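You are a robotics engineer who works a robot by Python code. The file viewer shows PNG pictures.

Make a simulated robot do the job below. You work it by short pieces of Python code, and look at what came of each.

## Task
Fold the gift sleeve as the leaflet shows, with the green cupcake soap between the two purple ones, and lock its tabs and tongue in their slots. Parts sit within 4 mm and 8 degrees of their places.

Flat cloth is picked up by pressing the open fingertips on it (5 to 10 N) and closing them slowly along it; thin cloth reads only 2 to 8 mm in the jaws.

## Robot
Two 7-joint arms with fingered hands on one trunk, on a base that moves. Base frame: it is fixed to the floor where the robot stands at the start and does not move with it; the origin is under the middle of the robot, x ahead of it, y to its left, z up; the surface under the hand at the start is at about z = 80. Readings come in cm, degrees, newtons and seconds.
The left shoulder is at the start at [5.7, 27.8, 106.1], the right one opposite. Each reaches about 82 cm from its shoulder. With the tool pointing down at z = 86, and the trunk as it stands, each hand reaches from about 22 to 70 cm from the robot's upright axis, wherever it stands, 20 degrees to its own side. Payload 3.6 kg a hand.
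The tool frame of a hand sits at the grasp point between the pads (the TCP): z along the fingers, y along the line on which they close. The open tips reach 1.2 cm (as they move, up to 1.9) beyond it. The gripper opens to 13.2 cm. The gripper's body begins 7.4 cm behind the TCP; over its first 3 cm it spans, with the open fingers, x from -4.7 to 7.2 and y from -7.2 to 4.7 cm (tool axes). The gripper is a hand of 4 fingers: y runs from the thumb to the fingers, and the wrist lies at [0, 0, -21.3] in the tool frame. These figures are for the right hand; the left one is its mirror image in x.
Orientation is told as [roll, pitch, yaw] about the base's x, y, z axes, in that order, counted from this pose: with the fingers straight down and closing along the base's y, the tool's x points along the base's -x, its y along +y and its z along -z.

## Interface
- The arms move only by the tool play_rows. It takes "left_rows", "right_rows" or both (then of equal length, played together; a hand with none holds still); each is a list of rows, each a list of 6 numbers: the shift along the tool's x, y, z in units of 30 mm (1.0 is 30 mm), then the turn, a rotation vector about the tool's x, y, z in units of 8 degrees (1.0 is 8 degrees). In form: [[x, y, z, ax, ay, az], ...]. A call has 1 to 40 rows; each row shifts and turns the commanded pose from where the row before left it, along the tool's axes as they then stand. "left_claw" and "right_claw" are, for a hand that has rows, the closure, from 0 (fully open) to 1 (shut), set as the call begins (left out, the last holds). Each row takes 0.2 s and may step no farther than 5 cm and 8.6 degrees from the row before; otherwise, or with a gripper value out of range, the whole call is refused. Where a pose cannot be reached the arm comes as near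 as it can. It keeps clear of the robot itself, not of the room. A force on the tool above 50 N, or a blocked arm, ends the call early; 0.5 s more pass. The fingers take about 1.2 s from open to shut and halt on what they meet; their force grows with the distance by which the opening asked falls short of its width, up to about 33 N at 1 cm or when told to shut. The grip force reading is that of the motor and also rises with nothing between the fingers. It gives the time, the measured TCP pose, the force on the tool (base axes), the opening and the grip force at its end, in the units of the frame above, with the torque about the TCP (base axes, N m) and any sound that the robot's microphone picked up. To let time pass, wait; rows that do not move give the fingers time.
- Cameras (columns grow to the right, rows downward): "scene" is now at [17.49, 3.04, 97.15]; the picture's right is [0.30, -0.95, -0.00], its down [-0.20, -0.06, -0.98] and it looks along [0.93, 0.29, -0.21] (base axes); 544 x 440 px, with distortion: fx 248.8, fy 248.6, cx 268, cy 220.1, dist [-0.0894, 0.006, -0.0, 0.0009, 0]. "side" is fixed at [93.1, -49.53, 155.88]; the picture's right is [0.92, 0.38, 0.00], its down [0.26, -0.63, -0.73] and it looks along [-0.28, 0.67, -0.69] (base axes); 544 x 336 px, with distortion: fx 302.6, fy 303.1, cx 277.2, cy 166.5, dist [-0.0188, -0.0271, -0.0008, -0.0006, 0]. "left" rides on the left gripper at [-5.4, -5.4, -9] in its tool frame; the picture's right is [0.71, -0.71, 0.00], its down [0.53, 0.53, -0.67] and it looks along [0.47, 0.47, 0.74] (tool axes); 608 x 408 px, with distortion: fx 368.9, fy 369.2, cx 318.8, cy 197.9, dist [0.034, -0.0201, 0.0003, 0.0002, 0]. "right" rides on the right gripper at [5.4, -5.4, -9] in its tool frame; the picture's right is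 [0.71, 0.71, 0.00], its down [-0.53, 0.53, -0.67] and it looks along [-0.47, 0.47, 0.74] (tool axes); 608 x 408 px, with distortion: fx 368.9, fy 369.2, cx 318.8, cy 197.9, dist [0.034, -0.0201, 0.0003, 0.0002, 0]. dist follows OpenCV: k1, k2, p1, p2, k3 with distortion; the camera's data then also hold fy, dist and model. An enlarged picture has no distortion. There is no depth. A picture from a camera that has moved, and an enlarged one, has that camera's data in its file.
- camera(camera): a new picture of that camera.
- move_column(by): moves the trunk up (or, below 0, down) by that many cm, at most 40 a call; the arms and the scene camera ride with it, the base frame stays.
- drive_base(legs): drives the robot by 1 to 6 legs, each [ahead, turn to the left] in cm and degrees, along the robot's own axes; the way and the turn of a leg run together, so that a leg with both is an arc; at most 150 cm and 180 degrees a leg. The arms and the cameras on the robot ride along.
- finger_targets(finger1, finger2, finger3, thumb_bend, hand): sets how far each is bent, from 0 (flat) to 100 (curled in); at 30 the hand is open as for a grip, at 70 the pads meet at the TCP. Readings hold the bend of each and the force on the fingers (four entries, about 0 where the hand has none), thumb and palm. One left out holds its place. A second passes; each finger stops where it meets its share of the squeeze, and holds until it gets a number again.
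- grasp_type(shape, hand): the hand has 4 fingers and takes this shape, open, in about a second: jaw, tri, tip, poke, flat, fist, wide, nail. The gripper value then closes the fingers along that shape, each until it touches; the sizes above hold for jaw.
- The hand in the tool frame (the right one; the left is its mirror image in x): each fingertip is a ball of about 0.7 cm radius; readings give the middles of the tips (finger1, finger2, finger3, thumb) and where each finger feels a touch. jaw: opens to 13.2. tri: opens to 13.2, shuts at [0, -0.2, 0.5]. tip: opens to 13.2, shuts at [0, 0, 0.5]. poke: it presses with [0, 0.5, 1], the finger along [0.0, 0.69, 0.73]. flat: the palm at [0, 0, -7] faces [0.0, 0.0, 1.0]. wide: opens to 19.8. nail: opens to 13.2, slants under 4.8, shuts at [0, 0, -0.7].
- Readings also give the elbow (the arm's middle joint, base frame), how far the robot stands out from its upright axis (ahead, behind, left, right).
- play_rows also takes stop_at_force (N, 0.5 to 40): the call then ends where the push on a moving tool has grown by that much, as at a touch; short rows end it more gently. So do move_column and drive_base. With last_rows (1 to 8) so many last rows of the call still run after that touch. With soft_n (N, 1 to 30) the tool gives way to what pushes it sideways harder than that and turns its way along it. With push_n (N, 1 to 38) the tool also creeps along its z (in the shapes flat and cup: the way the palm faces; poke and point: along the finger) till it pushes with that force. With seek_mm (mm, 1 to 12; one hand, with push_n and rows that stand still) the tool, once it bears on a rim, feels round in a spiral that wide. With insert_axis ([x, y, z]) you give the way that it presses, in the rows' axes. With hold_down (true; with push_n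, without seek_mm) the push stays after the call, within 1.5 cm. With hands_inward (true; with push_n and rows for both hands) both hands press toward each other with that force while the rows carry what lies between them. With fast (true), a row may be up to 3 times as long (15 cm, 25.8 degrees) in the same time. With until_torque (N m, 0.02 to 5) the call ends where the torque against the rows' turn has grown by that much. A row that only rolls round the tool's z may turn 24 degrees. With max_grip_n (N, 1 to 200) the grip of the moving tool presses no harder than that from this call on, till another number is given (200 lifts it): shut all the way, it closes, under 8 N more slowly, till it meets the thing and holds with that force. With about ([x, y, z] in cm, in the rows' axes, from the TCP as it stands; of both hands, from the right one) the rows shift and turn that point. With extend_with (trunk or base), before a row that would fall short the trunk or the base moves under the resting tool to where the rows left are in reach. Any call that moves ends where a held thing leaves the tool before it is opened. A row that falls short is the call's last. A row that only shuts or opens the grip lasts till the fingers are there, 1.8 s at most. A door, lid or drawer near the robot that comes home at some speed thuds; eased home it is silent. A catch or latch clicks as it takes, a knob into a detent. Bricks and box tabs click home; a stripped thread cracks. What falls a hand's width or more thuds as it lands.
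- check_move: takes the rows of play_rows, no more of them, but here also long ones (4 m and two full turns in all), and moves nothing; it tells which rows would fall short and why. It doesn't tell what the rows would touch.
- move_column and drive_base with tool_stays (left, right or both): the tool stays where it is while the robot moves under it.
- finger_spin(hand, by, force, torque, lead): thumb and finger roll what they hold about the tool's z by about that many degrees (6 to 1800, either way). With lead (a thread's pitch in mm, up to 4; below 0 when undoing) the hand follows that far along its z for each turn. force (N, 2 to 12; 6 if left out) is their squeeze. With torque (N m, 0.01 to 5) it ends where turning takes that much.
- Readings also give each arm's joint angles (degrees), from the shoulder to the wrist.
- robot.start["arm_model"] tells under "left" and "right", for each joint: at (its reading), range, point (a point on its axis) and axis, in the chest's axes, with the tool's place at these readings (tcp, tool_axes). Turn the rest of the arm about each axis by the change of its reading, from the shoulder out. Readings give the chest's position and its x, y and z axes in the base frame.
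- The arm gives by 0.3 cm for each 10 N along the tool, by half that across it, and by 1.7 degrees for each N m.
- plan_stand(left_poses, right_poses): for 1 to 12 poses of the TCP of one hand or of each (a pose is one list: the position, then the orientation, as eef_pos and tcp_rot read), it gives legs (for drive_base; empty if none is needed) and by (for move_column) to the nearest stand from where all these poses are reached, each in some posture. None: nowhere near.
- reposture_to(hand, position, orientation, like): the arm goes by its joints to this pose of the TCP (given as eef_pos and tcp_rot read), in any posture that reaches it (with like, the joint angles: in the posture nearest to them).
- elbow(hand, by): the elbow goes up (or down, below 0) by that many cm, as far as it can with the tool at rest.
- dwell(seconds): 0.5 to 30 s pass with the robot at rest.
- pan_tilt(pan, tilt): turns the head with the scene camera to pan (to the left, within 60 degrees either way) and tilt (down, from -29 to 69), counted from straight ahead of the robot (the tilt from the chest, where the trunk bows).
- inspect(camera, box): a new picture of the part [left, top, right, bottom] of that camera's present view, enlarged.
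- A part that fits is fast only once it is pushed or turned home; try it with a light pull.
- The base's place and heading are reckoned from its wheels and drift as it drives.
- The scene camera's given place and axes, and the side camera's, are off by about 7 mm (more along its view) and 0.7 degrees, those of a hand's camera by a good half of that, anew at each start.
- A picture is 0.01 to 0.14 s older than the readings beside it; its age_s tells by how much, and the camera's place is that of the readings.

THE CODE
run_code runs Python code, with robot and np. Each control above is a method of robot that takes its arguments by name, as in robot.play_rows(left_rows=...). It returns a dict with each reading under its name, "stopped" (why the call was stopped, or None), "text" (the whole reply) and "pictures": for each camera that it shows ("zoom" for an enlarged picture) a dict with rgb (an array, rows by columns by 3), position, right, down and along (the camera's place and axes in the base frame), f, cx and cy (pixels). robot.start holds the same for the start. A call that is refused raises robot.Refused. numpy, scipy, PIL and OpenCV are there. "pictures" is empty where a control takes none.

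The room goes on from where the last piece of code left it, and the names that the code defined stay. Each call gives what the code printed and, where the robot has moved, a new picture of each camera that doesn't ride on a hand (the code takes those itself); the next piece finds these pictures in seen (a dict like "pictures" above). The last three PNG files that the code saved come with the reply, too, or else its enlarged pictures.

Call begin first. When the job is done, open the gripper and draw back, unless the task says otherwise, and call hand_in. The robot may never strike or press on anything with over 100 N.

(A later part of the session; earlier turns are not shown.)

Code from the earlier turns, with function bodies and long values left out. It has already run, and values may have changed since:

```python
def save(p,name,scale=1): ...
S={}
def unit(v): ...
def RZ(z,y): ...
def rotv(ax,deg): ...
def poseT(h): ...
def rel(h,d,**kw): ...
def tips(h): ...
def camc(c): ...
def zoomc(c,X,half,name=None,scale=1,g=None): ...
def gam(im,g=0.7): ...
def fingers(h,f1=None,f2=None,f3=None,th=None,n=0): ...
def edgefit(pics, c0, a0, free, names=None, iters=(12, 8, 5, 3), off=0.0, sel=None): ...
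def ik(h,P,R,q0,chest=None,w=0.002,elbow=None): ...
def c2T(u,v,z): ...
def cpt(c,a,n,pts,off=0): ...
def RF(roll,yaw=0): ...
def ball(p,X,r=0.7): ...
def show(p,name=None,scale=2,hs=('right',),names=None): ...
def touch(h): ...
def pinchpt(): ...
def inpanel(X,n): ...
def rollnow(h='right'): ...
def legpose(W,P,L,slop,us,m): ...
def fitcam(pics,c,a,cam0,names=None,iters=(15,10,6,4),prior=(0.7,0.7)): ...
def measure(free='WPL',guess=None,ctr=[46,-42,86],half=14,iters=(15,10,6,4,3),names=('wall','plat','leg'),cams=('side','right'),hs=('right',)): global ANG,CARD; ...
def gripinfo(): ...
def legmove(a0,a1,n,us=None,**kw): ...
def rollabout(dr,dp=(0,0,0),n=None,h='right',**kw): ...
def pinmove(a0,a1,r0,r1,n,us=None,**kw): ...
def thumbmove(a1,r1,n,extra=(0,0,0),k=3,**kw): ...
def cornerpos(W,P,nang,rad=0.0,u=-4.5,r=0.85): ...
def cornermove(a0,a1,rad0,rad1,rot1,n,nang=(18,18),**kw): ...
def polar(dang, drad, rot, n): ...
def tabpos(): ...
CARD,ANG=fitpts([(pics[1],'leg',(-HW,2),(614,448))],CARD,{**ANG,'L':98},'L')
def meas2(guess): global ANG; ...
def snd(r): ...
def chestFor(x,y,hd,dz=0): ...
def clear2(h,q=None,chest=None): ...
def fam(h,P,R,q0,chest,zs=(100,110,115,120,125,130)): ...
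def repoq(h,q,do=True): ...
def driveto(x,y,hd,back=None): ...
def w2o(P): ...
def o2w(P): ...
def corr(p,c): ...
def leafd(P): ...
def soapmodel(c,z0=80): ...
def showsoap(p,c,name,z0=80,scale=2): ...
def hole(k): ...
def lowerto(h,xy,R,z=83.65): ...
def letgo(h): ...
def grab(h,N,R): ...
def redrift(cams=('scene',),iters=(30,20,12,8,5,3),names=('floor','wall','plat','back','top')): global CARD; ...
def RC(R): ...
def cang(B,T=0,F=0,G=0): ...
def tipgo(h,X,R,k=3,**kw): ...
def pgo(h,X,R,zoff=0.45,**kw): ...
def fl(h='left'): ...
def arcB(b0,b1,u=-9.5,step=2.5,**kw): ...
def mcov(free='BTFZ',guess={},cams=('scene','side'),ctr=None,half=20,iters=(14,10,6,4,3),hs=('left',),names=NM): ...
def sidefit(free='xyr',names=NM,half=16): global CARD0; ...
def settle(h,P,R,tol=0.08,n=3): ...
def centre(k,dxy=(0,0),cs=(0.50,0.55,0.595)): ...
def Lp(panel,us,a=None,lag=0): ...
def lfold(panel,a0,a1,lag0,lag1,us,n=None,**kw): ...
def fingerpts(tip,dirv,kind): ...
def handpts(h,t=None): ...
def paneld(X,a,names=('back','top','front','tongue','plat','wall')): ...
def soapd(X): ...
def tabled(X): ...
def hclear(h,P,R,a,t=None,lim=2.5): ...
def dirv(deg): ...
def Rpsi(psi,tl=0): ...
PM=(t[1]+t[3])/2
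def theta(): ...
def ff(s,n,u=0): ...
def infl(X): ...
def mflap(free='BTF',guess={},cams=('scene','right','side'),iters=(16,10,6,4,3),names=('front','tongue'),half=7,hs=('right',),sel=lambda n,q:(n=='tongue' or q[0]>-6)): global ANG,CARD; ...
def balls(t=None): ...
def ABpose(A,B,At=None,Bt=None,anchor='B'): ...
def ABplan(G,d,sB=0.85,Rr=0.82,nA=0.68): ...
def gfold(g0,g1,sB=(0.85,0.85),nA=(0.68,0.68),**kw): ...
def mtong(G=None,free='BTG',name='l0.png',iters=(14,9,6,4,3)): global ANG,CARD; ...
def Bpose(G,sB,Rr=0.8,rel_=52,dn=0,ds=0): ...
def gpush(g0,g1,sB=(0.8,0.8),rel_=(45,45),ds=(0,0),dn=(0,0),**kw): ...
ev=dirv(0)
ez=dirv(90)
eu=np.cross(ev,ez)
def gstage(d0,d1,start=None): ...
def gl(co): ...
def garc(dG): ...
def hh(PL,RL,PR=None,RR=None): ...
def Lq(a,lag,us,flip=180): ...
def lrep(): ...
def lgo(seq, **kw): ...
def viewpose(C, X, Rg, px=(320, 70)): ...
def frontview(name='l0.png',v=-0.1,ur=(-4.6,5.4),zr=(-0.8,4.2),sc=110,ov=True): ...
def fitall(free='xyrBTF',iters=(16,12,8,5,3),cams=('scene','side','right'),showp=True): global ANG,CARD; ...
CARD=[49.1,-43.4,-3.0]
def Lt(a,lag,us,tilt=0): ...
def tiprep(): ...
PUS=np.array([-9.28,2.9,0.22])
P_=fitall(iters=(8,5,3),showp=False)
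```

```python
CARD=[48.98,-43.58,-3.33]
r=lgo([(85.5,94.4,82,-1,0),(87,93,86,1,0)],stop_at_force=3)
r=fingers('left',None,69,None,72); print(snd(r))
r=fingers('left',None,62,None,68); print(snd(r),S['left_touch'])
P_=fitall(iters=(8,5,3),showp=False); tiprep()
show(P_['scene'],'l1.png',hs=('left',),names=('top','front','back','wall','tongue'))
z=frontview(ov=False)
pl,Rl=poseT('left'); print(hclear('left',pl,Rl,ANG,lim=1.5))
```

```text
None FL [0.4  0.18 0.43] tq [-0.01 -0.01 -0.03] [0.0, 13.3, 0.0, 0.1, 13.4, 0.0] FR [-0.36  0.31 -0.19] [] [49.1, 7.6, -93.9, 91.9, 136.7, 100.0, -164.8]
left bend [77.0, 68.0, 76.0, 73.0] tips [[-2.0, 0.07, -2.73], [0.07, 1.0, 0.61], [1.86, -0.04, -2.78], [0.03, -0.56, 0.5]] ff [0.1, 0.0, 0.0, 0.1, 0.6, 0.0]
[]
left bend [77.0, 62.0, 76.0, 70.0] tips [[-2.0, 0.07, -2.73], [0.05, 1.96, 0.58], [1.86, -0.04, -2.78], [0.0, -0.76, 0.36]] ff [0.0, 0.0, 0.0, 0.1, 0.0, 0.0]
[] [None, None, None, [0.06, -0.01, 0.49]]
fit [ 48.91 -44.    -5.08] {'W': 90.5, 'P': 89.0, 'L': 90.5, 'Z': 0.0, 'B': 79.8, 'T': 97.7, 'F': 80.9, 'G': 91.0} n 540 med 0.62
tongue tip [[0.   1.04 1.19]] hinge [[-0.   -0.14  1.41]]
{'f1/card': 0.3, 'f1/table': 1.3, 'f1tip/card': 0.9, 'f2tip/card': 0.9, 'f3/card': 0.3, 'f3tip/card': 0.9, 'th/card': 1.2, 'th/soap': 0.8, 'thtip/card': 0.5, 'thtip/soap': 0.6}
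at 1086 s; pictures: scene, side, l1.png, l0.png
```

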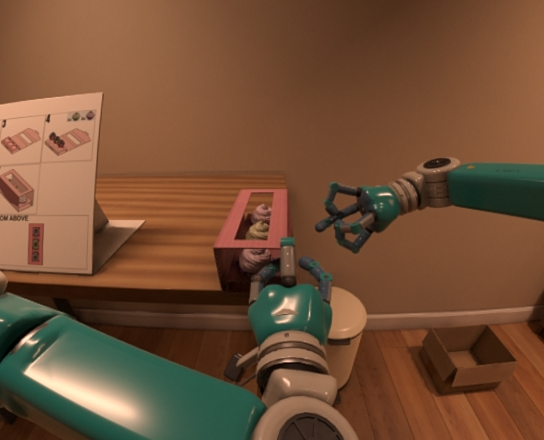

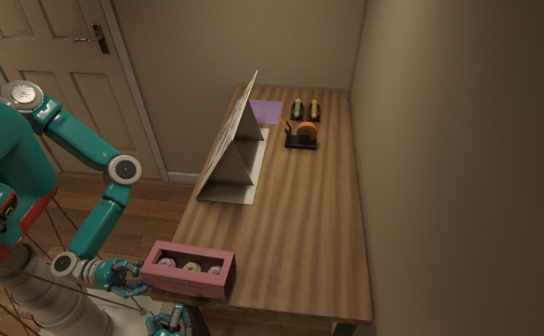

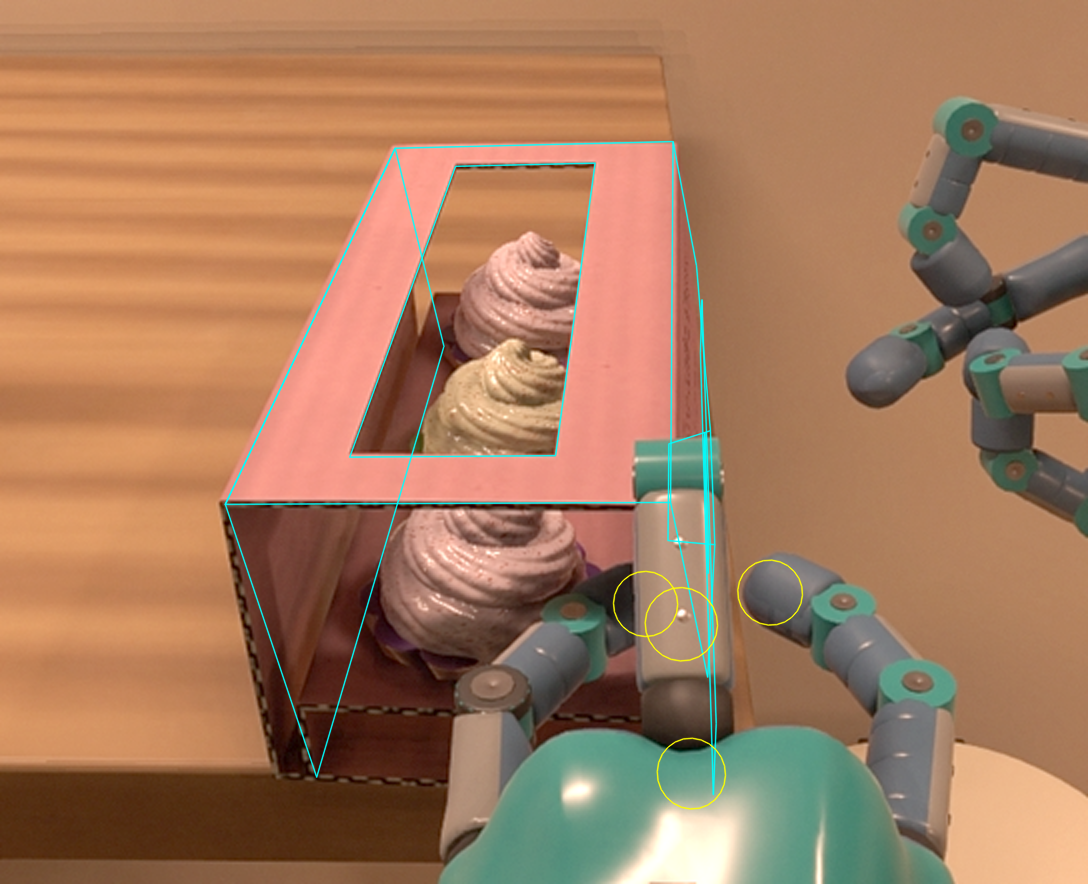

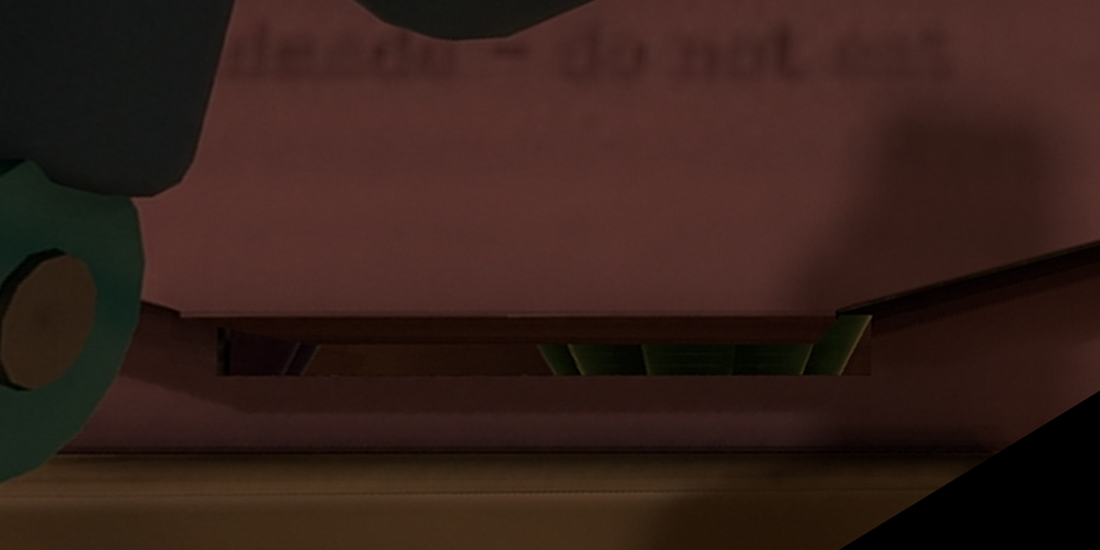

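```python
CARD=[48.95,-43.2,-5.0]; ANG.update(B=86,T=92,F=82)
P_=fitall(iters=(8,5,3),showp=False); tiprep()
pl,Rl=poseT('left'); print(hclear('left',pl,Rl,ANG,lim=1.5))
r=fingers('left',None,62,None,65); print(snd(r),S['left_touch'])
r=rel('left',-eu*6,step=0.5,tail=2,stop_at_force=3)
r=rel('left',-eu*4+ez*1,step=1.5,tail=2)
P_=fitall(iters=(8,5,3)); tiprep()
```

```text
fit [ 48.98 -43.08  -5.14] {'W': 90.5, 'P': 89.0, 'L': 90.5, 'Z': 0.0, 'B': 87.1, 'T': 91.2, 'F': 80.4, 'G': 91.0} n 525 med 0.51
tongue tip [[-0.    0.13  1.17]] hinge [[-0.   -1.05  1.38]]
{'f1/card': 0.2, 'f1/table': 1.3, 'f1tip/card': 0.9, 'f2tip/card': 0.9, 'f3/card': 0.3, 'f3tip/card': 0.9, 'th/card': 1.2, 'th/soap': 1.2, 'thtip/card': 0.5, 'thtip/soap': 1.2}
left bend [77.0, 62.0, 76.0, 66.0] tips [[-2.0, 0.07, -2.73], [0.05, 1.96, 0.58], [1.86, -0.04, -2.78], [-0.01, -1.2, 0.31]] ff [0.0, 0.1, 0.0, 0.0, 0.1, 0.0]
[] [None, None, None, [0.06, -0.01, 0.49]]
left p [ 33.4  -41.44  84.45] z [ 1.   -0.06 -0.  ] y [-0.06 -1.    0.05] F [ 0.73 -0.01  0.  ] w 2.28 ff [0.0, 0.1, 0.0, 0.1, 0.1, 0.0]
left p [ 29.39 -40.9   85.45] z [ 1.   -0.06 -0.  ] y [-0.06 -1.    0.05] F [ 0.12  0.07 -0.1 ] w 2.28 ff [0.1, 0.0, 0.0, 0.0, 0.0, 0.0]
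fit [ 48.97 -43.1   -5.24] {'W': 90.5, 'P': 89.0, 'L': 90.5, 'Z': 0.0, 'B': 86.9, 'T': 91.5, 'F': 80.6, 'G': 91.0} n 554 med 0.52
tongue tip [[-0.    0.19  1.17]] hinge [[ 0.   -0.99  1.38]]
at 1091 s; pictures: scene, side, l0.png, l1.png, l2.png
```

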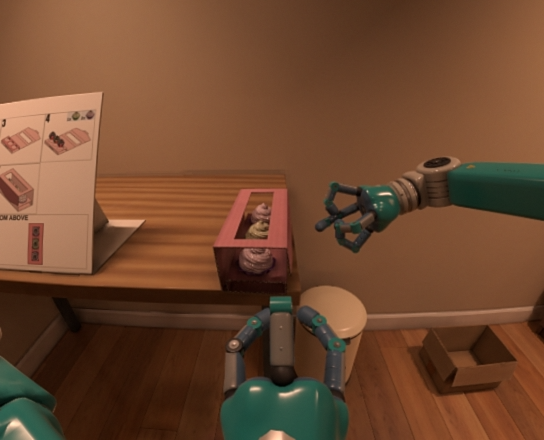

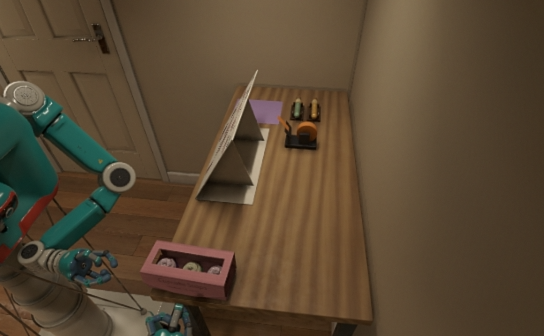

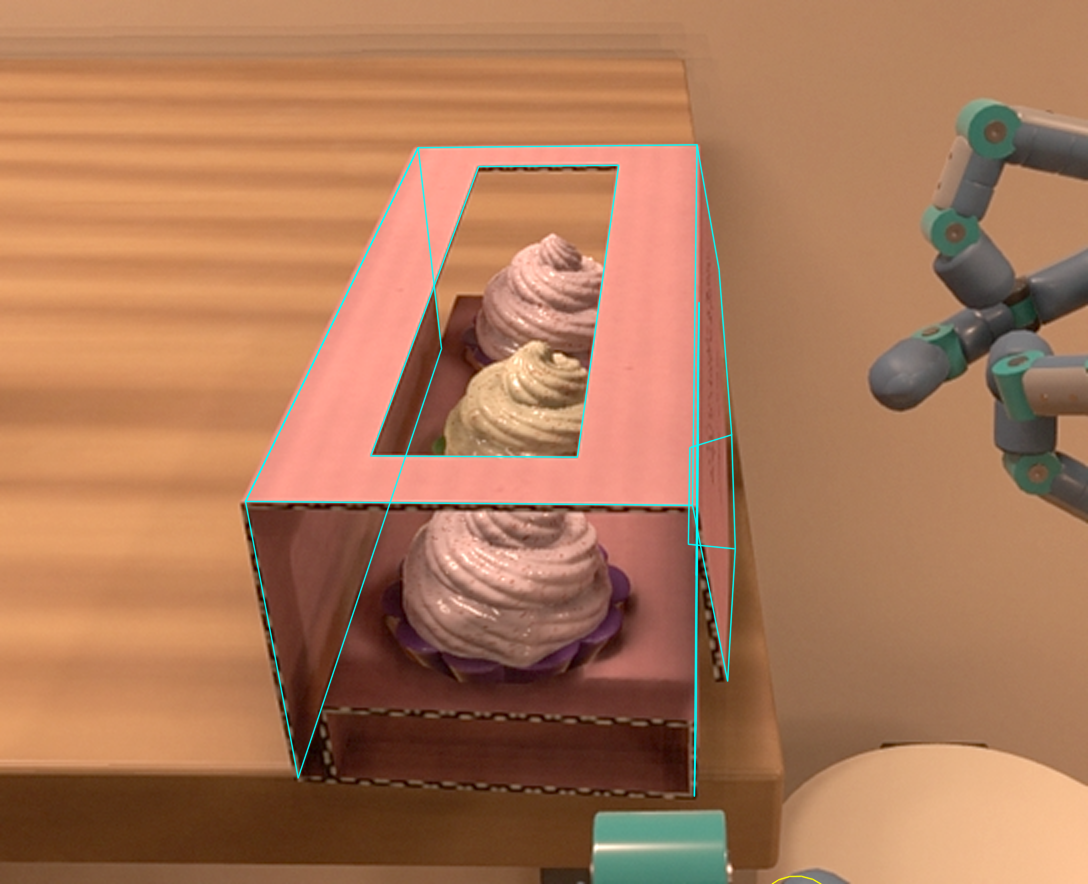

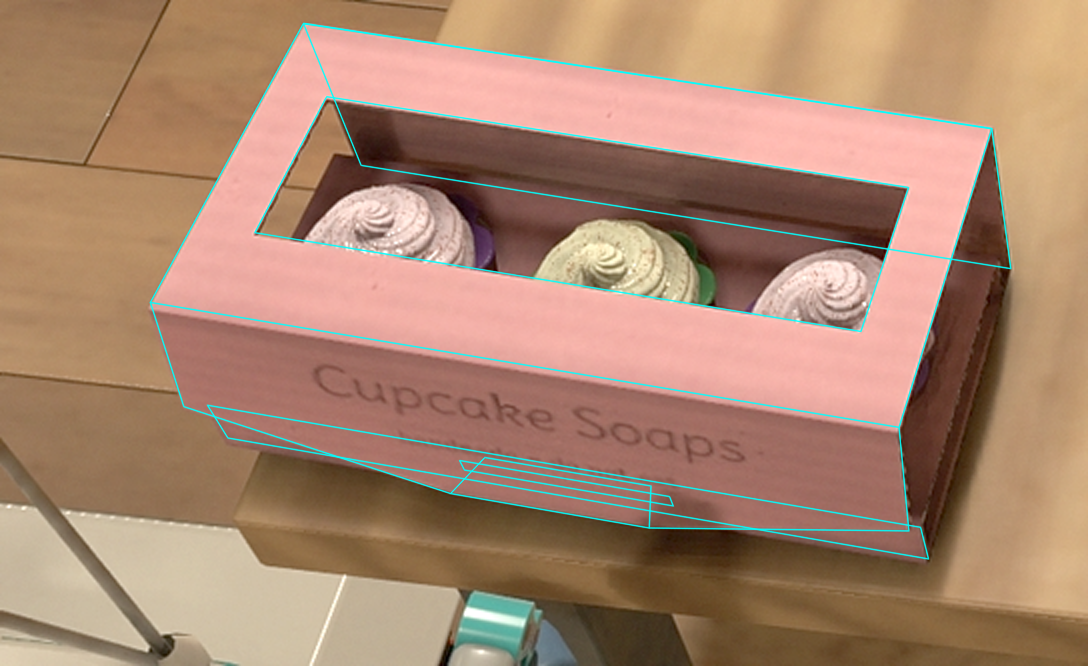

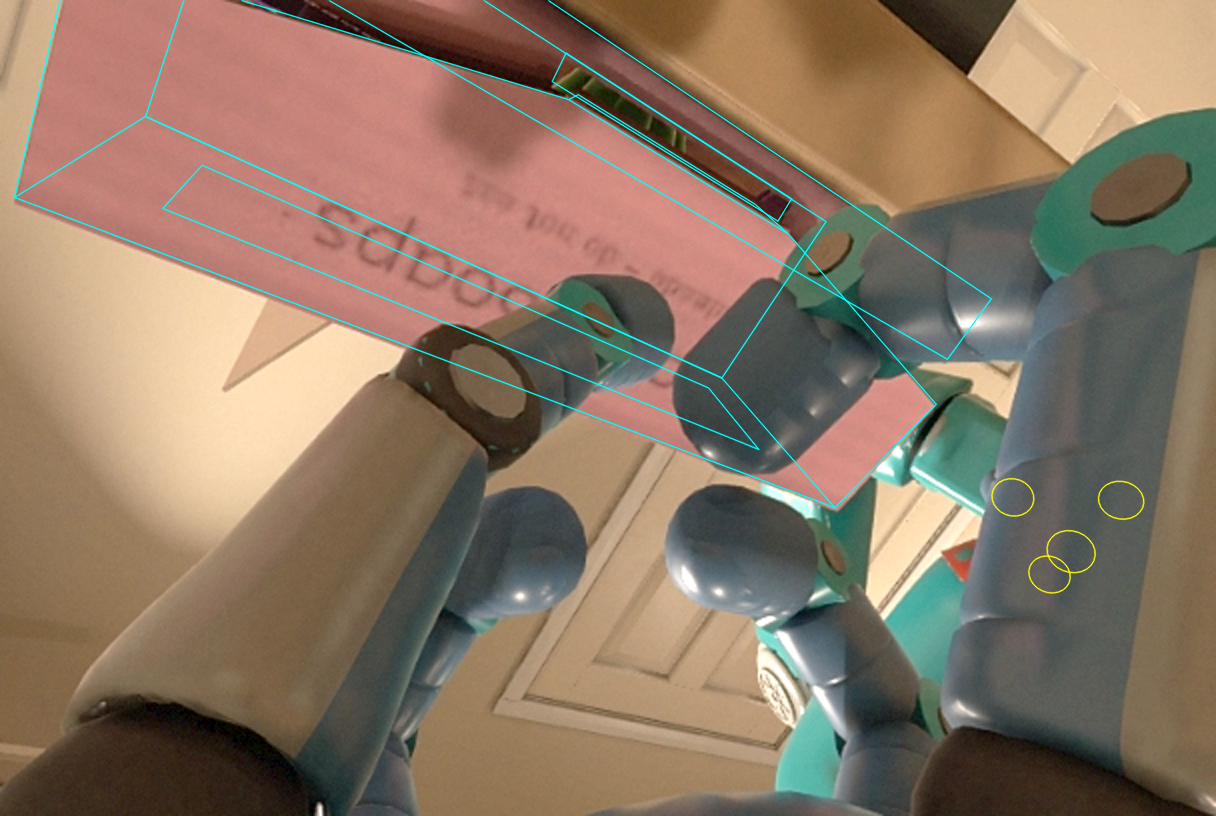

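```python
t=np.array(S['right_fingertips']); p,R=poseT('right')
RP=rotv(eu,-10)@R; print(RP[:,2])
for v in(-3,-1.9,-0.9,0):
    P=c2T(0,v,2.3)-RP@t[3]; print(v,hclear('right',P,RP,ANG,lim=2.5),ik('right',P,RP,S['right_joint angles'])[1].round(2))
r=tipgo('right',c2T(0,-3,2.3),RP,step=1.0,tail=2)
def endview(name='l0.png',ov=False):
    z=zoomc('scene',c2T(-6,1.0,2.5),5.5)
    save(show(z,None,hs=(),names=('top','front','wall','tongue')) if ov else gam(z['rgb'],0.7),name,1 if ov else 2); return z
z=endview()
```

```text
[-0.06  0.86 -0.51]
-3 {'f3/card': 2.2, 'th/card': 2.1, 'thtip/card': 1.3, 'thtip/table': 1.9} 0.0
-1.9 {'f3/card': 1.1, 'f3tip/card': 2.4, 'th/card': 1.1, 'th/table': 2.0, 'thtip/card': 0.2, 'thtip/table': 1.6} 0.0
-0.9 {'f2/card': 1.8, 'f2tip/card': 2.3, 'f3/card': 0.1, 'f3tip/card': 1.4, 'th/card': 0.1, 'th/table': 1.8, 'thtip/card': -0.7, 'thtip/soap': 1.8, 'thtip/table': 1.6} 0.0
0 {'f1/card': 2.3, 'f1/table': 1.7, 'f1tip/card': 2.1, 'f1tip/table': 2.3, 'f2/card': 0.9, 'f2tip/card': 1.5, 'f3/card': -0.7, 'f3tip/card': 0.6, 'th/card': -0.8, 'th/soap': 1.8, 'th/table': 1.8, 'thtip/card': -0.7, 'thtip/soap': 0.9, 'thtip/table': 1.6} 0.0
right p [ 48.89 -46.62  82.73] z [-0.06  0.86 -0.5 ] y [-0.97  0.07  0.23] F [-0.8   0.13  0.2 ] w 0.0 ff [0.0, 0.1, 0.1, 0.1, 0.0, 0.0]
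at 1092 s; pictures: scene, side, l0.png
```

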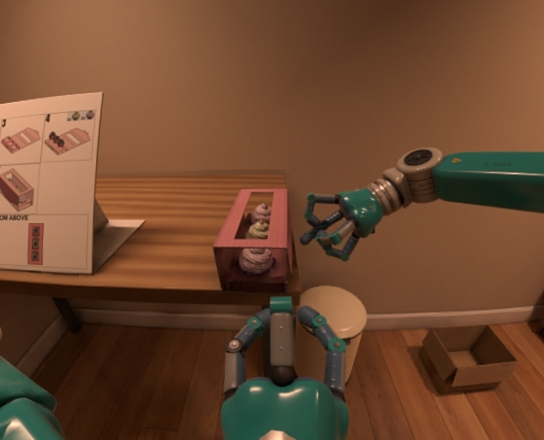

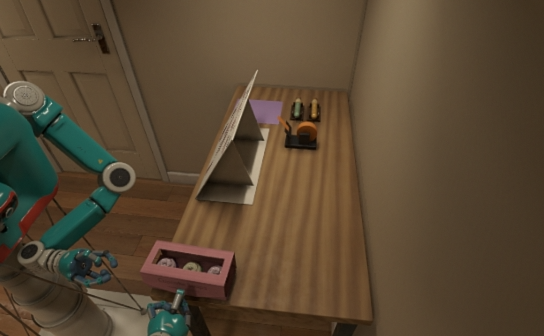

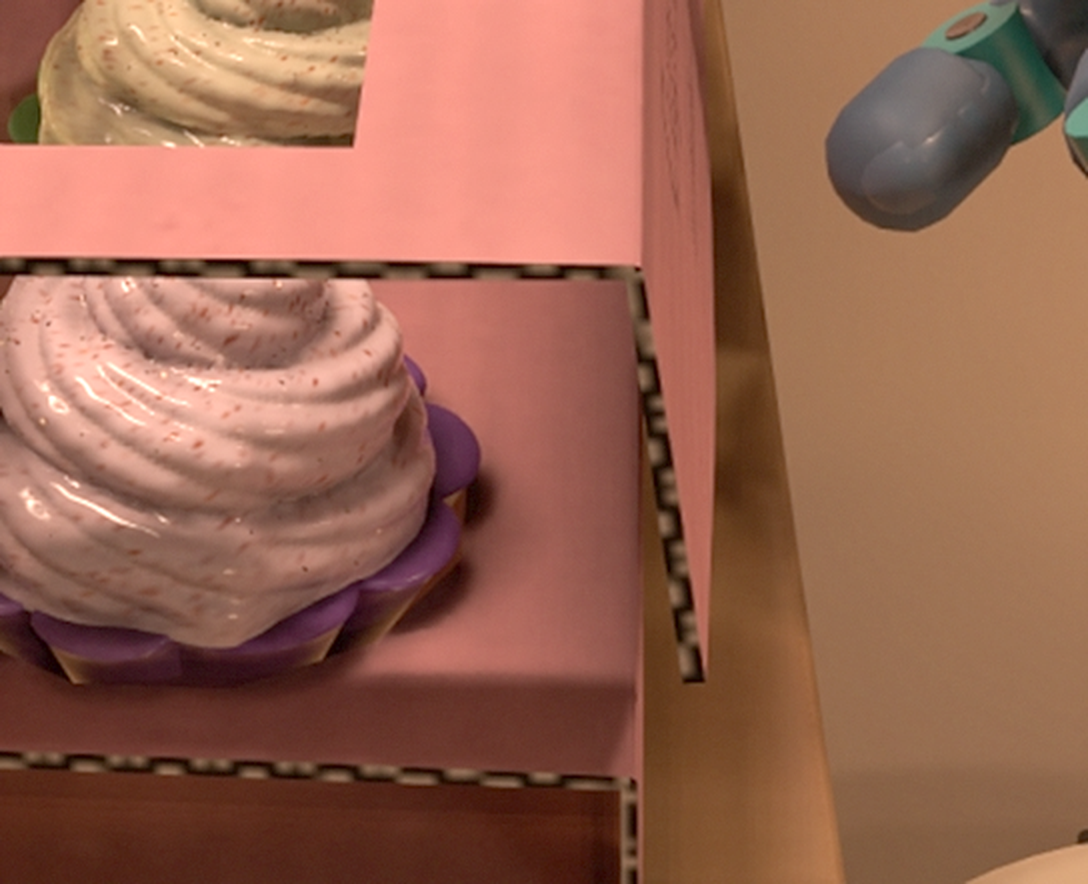

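```python
r=rel('right',ev*1.2,step=0.2,tail=2,quiet=True,stop_at_force=3)
for i in range(4):
    r=rel('right',ev*0.3,step=0.1,tail=3,quiet=True,stop_at_force=3)
    print(i,r['stopped'],snd(r),fl('right'),S['right_finger forces'],inpanel(tips('right')[3],'floor').round(2))
    P_=fitall(iters=(8,5,3),showp=False,cams=('scene','side')); tiprep()
z=endview(); show(P_['scene'],'l1.png',hs=(),names=('top','front','back','wall','tongue'))
```

```text
0 None [] [-0.11 -0.32  0.05] [0.0, 0.1, 0.1, 0.0, 0.3, 0.0] [[ 0.08 -1.6   2.26]]
fit [ 48.98 -43.09  -5.18] {'W': 90.5, 'P': 89.0, 'L': 90.5, 'Z': 0.0, 'B': 86.8, 'T': 91.9, 'F': 81.1, 'G': 91.0} n 456 med 0.44
tongue tip [[0.   0.29 1.11]] hinge [[-0.   -0.89  1.3 ]]
1 None ['heard: click'] [ 0.   -0.56 -0.04] [0.0, 0.1, 0.0, 0.0, 0.3, 0.0] [[ 0.1  -1.4   2.33]]
fit [ 48.96 -43.46  -5.13] {'W': 90.5, 'P': 89.0, 'L': 90.5, 'Z': 0.0, 'B': 81.8, 'T': 96.8, 'F': 82.4, 'G': 91.0} n 450 med 0.51
tongue tip [[0.   1.07 1.06]] hinge [[-0.   -0.11  1.23]]
2 None [] [ 0.32 -1.07  0.17] [0.1, 0.0, 0.0, 0.0, 0.4, 0.0] [[ 0.08 -0.72  2.26]]
fit [ 48.95 -43.32  -5.27] {'W': 90.5, 'P': 89.0, 'L': 90.5, 'Z': 0.0, 'B': 82.1, 'T': 96.6, 'F': 82.5, 'G': 91.0} n 450 med 0.51
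tongue tip [[-0.    1.06  1.05]] hinge [[ 0.   -0.13  1.22]]
3 None [] [ 0.01 -1.28  0.23] [0.0, 0.1, 0.1, 0.0, 1.1, 0.1] [[ 0.21 -0.54  2.29]]
fit [ 49.05 -43.02  -4.81] {'W': 90.5, 'P': 89.0, 'L': 90.5, 'Z': 0.0, 'B': 81.9, 'T': 96.8, 'F': 82.4, 'G': 91.0} n 453 med 0.5
tongue tip [[0.   1.07 1.05]] hinge [[-0.   -0.12  1.21]]
at 1100 s; pictures: scene, side, l0.png, l1.png
```

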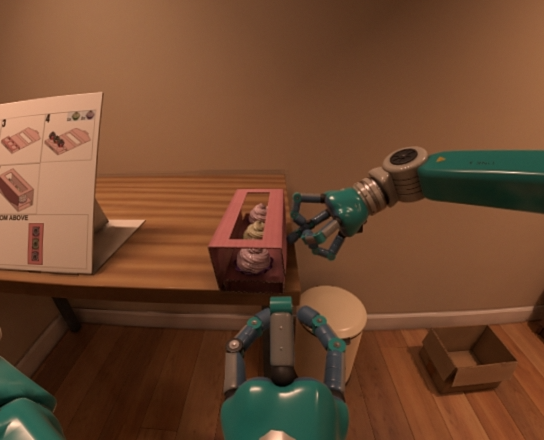

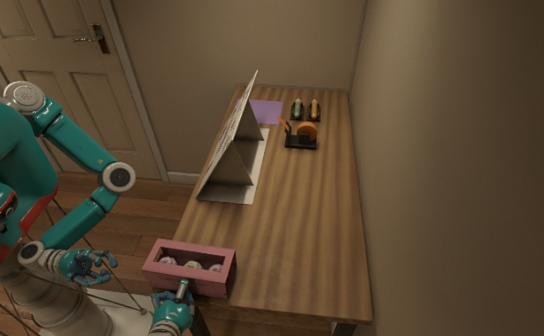

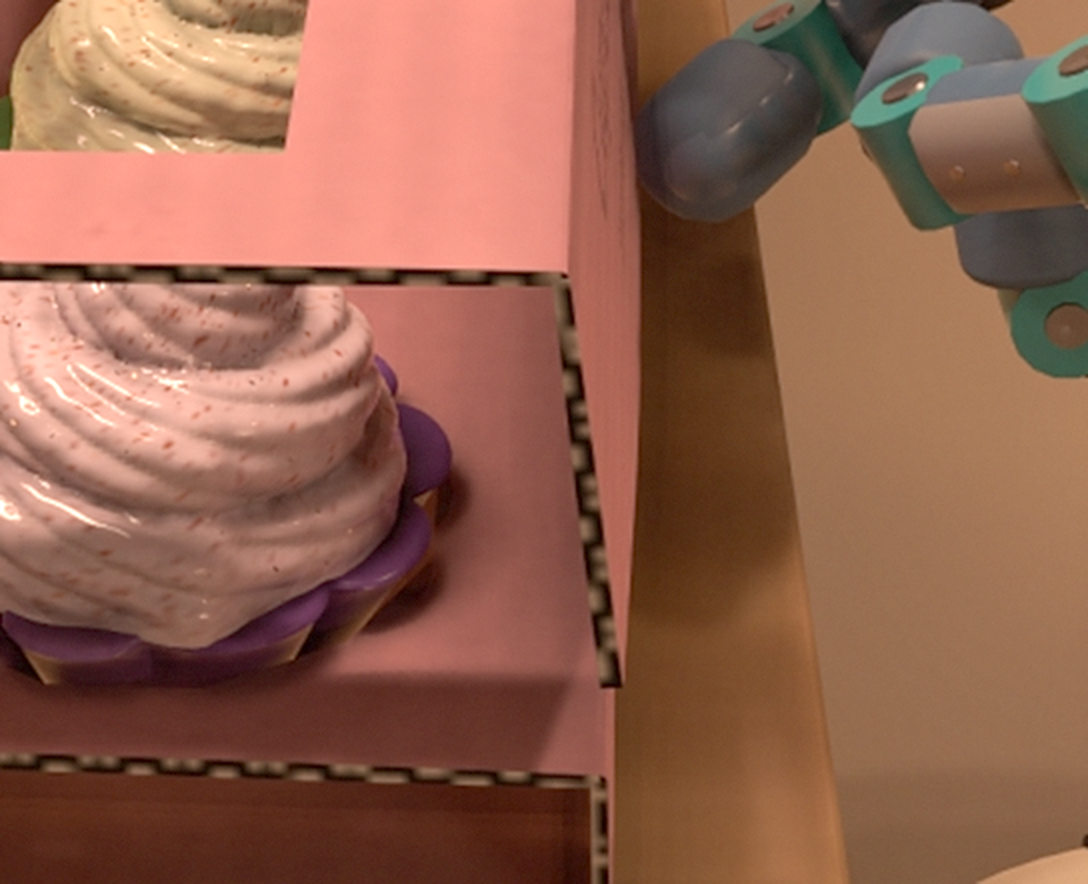

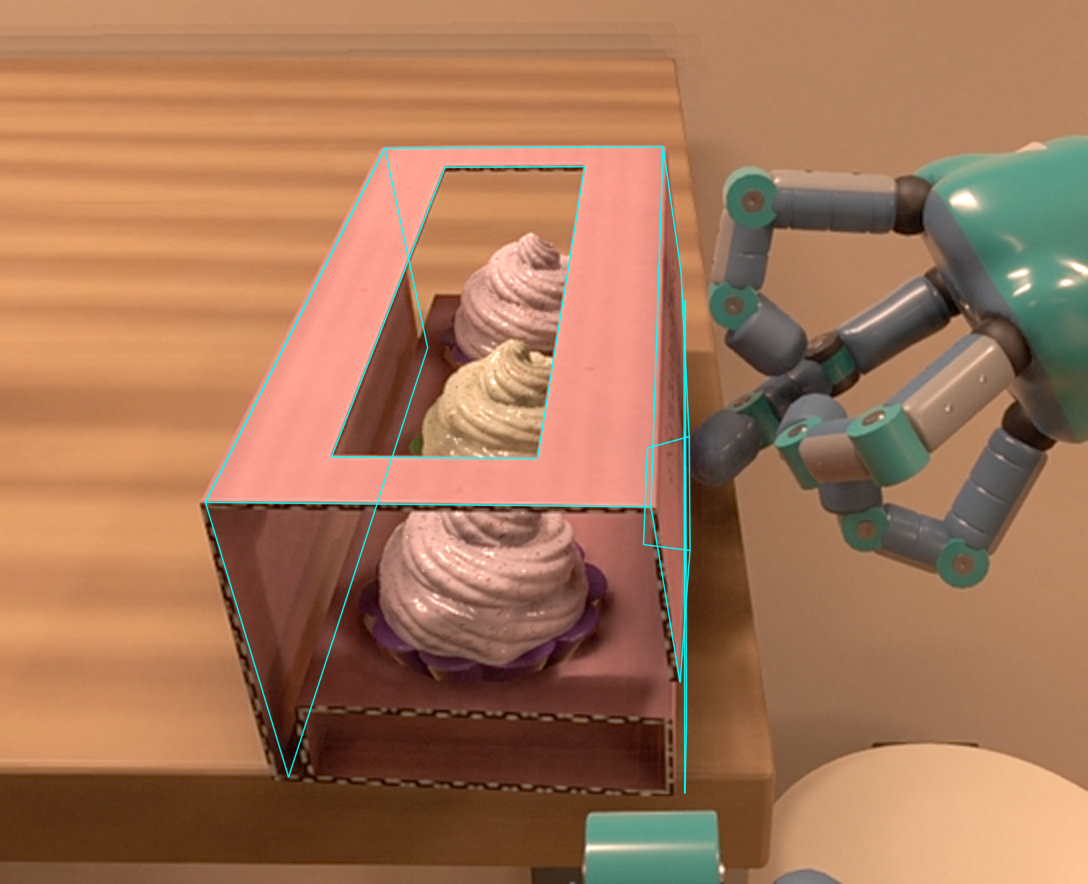

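```python
r=rel('right',-ev*2,step=0.2,tail=5,quiet=True); print(snd(r))
CARD=[49.05,-42.78,-4.8]; ANG.update(B=84,T=95,F=82)
def fit2(iters=(6,4,3),free='xyrBTF',cams=('scene','side')):
    global CARD,ANG
    P={'scene':zoomc('scene',c2T(-2,4,4),13),'side':zoomc('side',c2T(-1,3,4),15)}
    sel=lambda n,q:(n in('top','front')) or (n in('back','plat','floor','leg','wall') and abs(q[0])>10.5)
    CARD,ANG=edgefit([P[c] for c in cams],CARD,ANG,free,names=('top','front','back','plat','floor','leg','wall'),iters=iters,sel=sel); tiprep()
    show(P['scene'],'l1.png',hs=(),names=('top','front','back','wall','tongue','plat','floor','leg')); return P
P_=fit2(); z=endview()
```

```text
[]
fit [ 49.07 -42.59  -4.85] {'W': 90.5, 'P': 89.0, 'L': 90.5, 'Z': 0.0, 'B': 85.3, 'T': 93.9, 'F': 82.1, 'G': 91.0} n 497 med 0.49
tongue tip [[0.   0.65 1.02]] hinge [[-0.   -0.53  1.18]]
at 1103 s; pictures: scene, side, l1.png, l0.png
```

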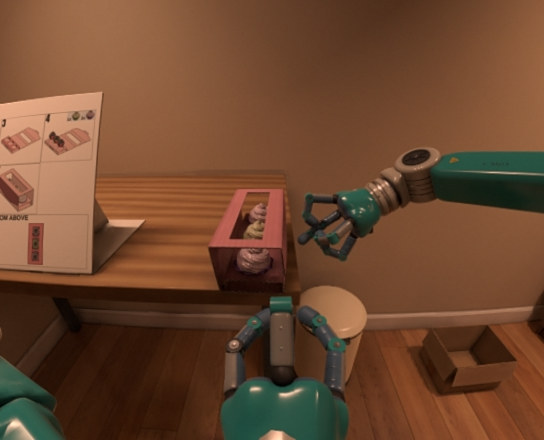

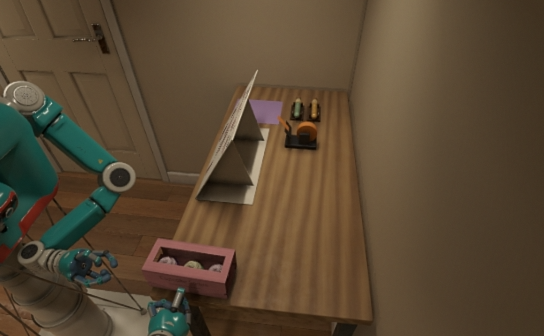

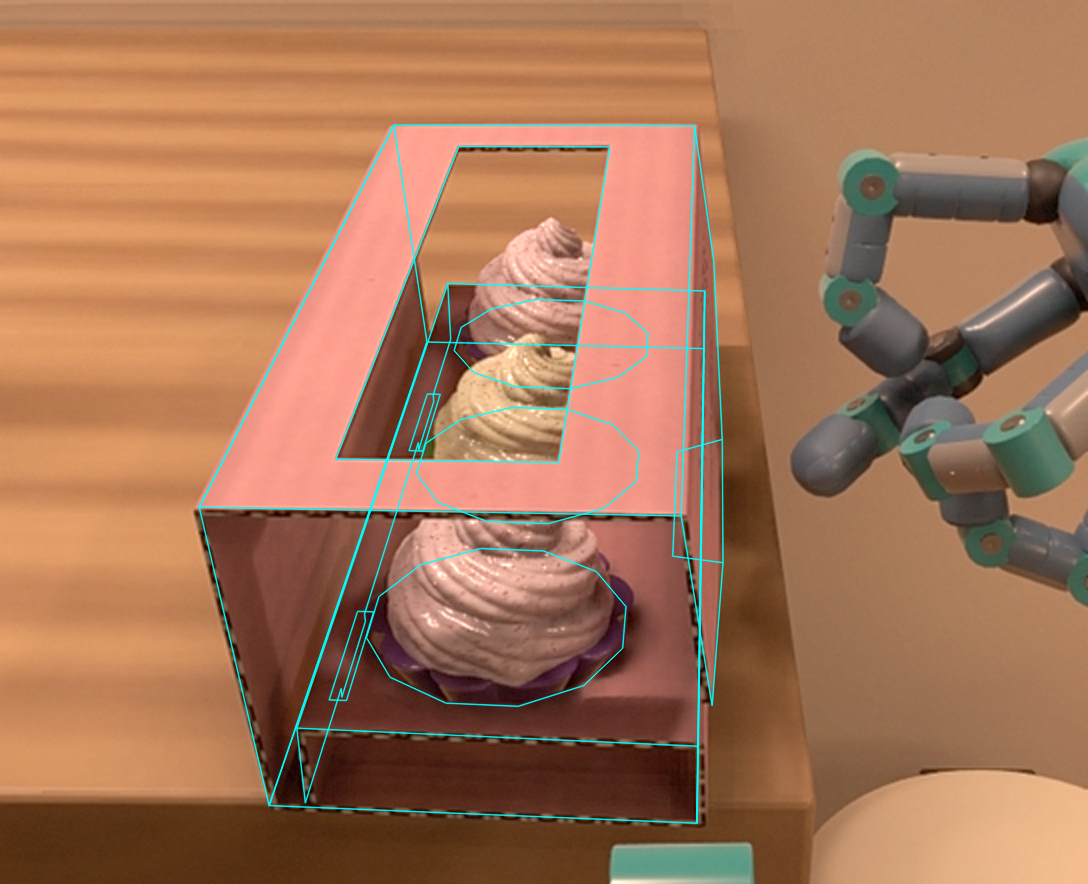

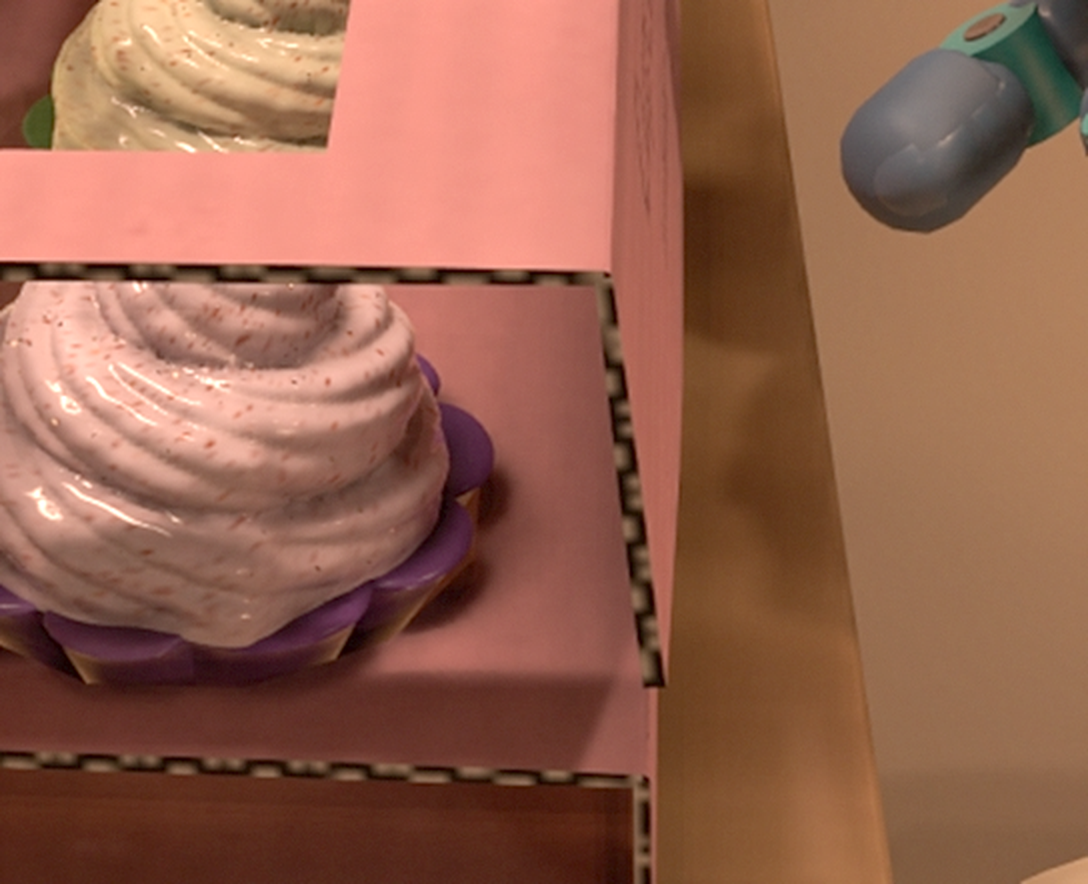

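```python
tL=np.array([[-1.96,0.05,-2.6],[0,1.85,-2.73],[1.93,0,-2.68],[0,0,0.52]])
res=[]; qL=np.array(S['left_joint angles'])
X=cpt(CARD,ANG,'back',(-1.0,6.3),-0.95)[0]; print(inpanel(X,'floor').round(2),qL)
for yw in(-30,-45,-60,-75):
  for pt in(20,35,50,65):
    zt=rotv([0,0,1],CARD[2]+yw)@np.array([np.cos(np.radians(pt)),0,-np.sin(np.radians(pt))])
    y0=unit(np.cross([0,0,1],zt))
    for sp in range(-180,180,45):
        R=RZ(zt,y0)@rotv([0,0,1],sp); P=X-R@tL[3]
        c=hclear('left',P,R,ANG,t=tL,lim=9); m=min(v for k,v in c.items() if k not in('thtip/card',))
        if m<0.55: continue
        best=None
        for seed in(qL,qL*[1,1,1,1,1,1,0],[40,30,-50,90,-100,50,0],[40,30,-50,90,60,50,0]):
            q,e=ik('left',P,R,seed)
            if e<0.05:
                cl=min(clear2('left',q).values()); d=np.abs(q-qL).max()
                if cl>2 and(best is None or d<best[0]): best=(d,q,cl)
        if best: res.append((best[0],yw,pt,sp,m,best[1].round(),best[2],(R@unit([0,.69,.73])).round(2)))
for r_ in sorted(res,key=lambda a:a[0])[:25]: print(r_)
```

```text
[[-1.   10.45  6.2 ]] [  43.6    5.7 -101.6  104.3  128.5  114.5 -172.2]
(np.float64(64.40823522403606), -60, 20, -135, 0.9, array([ 100.,   34., -147.,   94.,  103.,   50., -130.]), 3.5, array([-0.22, -0.67, -0.7 ]))
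(np.float64(86.36834807113604), -45, 35, -135, 0.7, array([ 103.,   41., -134.,  105.,  145.,   28., -165.]), 4.3, array([-0.17, -0.56, -0.81]))
(np.float64(92.73602449555113), -45, 35, 135, 0.7, array([  91.,   49., -117.,  106.,  164.,   22., -106.]), 7.7, array([ 0.19, -0.98, -0.02]))
(np.float64(102.90152948711528), -45, 50, 135, 0.7, array([ 112.,   35., -138.,  102.,  164.,   12.,  -81.]), 8.8, array([ 0.17, -0.95, -0.24]))
(np.float64(115.40651205759153), -60, 35, 135, 1.4, array([  82.,   52., -105.,   97.,  164.,   -1., -122.]), 4.8, array([-0.07, -1.  , -0.02]))
(np.float64(116.01819853357867), -60, 35, -135, 0.6, array([  81.,   52., -104.,   98.,  123.,   -2., -172.]), 5.4, array([-0.31, -0.49, -0.81]))
(np.float64(118.80891203638986), -60, 50, 135, 1.4, array([ 103.,   42., -127.,   95.,  164.,   -4., -103.]), 5.7, array([-0.08, -0.97, -0.24]))
(np.float64(121.17152878042124), -60, 20, 45, 0.7, array([ 56.,  53., -77.,  95., 164.,  -7., -51.]), 3.5, array([ 0.8 , -0.56,  0.21]))
(np.float64(130.3423568203634), -60, 65, 135, 1.2, array([ 114.,   30., -138.,   89.,  164.,  -16.,  -89.]), 7.2, array([-0.12, -0.88, -0.45]))
(np.float64(135.93351887404643), -75, 50, 135, 1.4, array([  97.,   44., -120.,   86.,  164.,  -21., -119.]), 3.5, array([-0.33, -0.91, -0.24]))
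(np.float64(135.93568012476058), -75, 50, 90, 0.6, array([  97.,   44., -120.,   86.,  164.,  -21.,  -74.]), 5.3, array([ 0.18, -0.98, -0.12]))
(np.float64(137.46732563220718), -75, 35, 45, 1.0, array([  79.,   50., -100.,   86.,  164.,  -23.,  -43.]), 2.2, array([ 0.63, -0.77, -0.02]))
(np.float64(137.46949186998253), -75, 35, 90, 0.9, array([  79.,   50., -100.,   86.,  164.,  -23.,  -88.]), 2.2, array([ 0.17, -0.97,  0.15]))
(np.float64(137.53600442240773), -75, 35, 135, 1.5, array([  79.,   50.,  -99.,   86.,  163.,  -23., -132.]), 2.2, array([-0.32, -0.95, -0.02]))
(np.float64(137.71980786279354), -75, 50, -180, 0.6, array([  93.,   45., -113.,   86.,  149.,  -23., -153.]), 4.9, array([-0.59, -0.58, -0.56]))
(np.float64(139.18777850488013), -75, 35, -180, 0.9, array([  74.,   51.,  -92.,   86.,  150.,  -25., -167.]), 2.2, array([-0.57, -0.71, -0.42]))
(np.float64(140.18708473325788), -60, 35, 45, 0.7, array([  82.,   52., -105.,   97.,  164.,   -1.,  -32.]), 5.7, array([ 0.81, -0.58, -0.02]))
(np.float64(140.7183800561258), -75, 65, 135, 1.3, array([ 110.,   32., -133.,   83.,  164.,  -26., -107.]), 5.0, array([-0.35, -0.82, -0.45]))
(np.float64(161.20048208200032), -75, 50, 45, 1.0, array([  90.,   47., -108.,   86.,  140.,  -25.,  -11.]), 5.3, array([ 0.63, -0.74, -0.24]))
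(np.float64(171.62274824345081), -75, 65, 45, 0.9, array([ 104.,   37., -122.,   83.,  141.,  -30.,   -1.]), 9.0, array([ 0.61, -0.65, -0.45]))
(np.float64(181.75338325205976), -60, 50, 45, 0.7, array([ 102.,   43., -124.,   95.,  140.,   -5.,   10.]), 8.0, array([ 0.8 , -0.55, -0.24]))
(np.float64(188.55624858876857), -60, 65, 45, 0.6, array([ 111.,   33., -132.,   89.,  144.,  -18.,   16.]), 10.5, array([ 0.76, -0.47, -0.45]))
at 1103 s; pictures: none, as the robot has not moved
```

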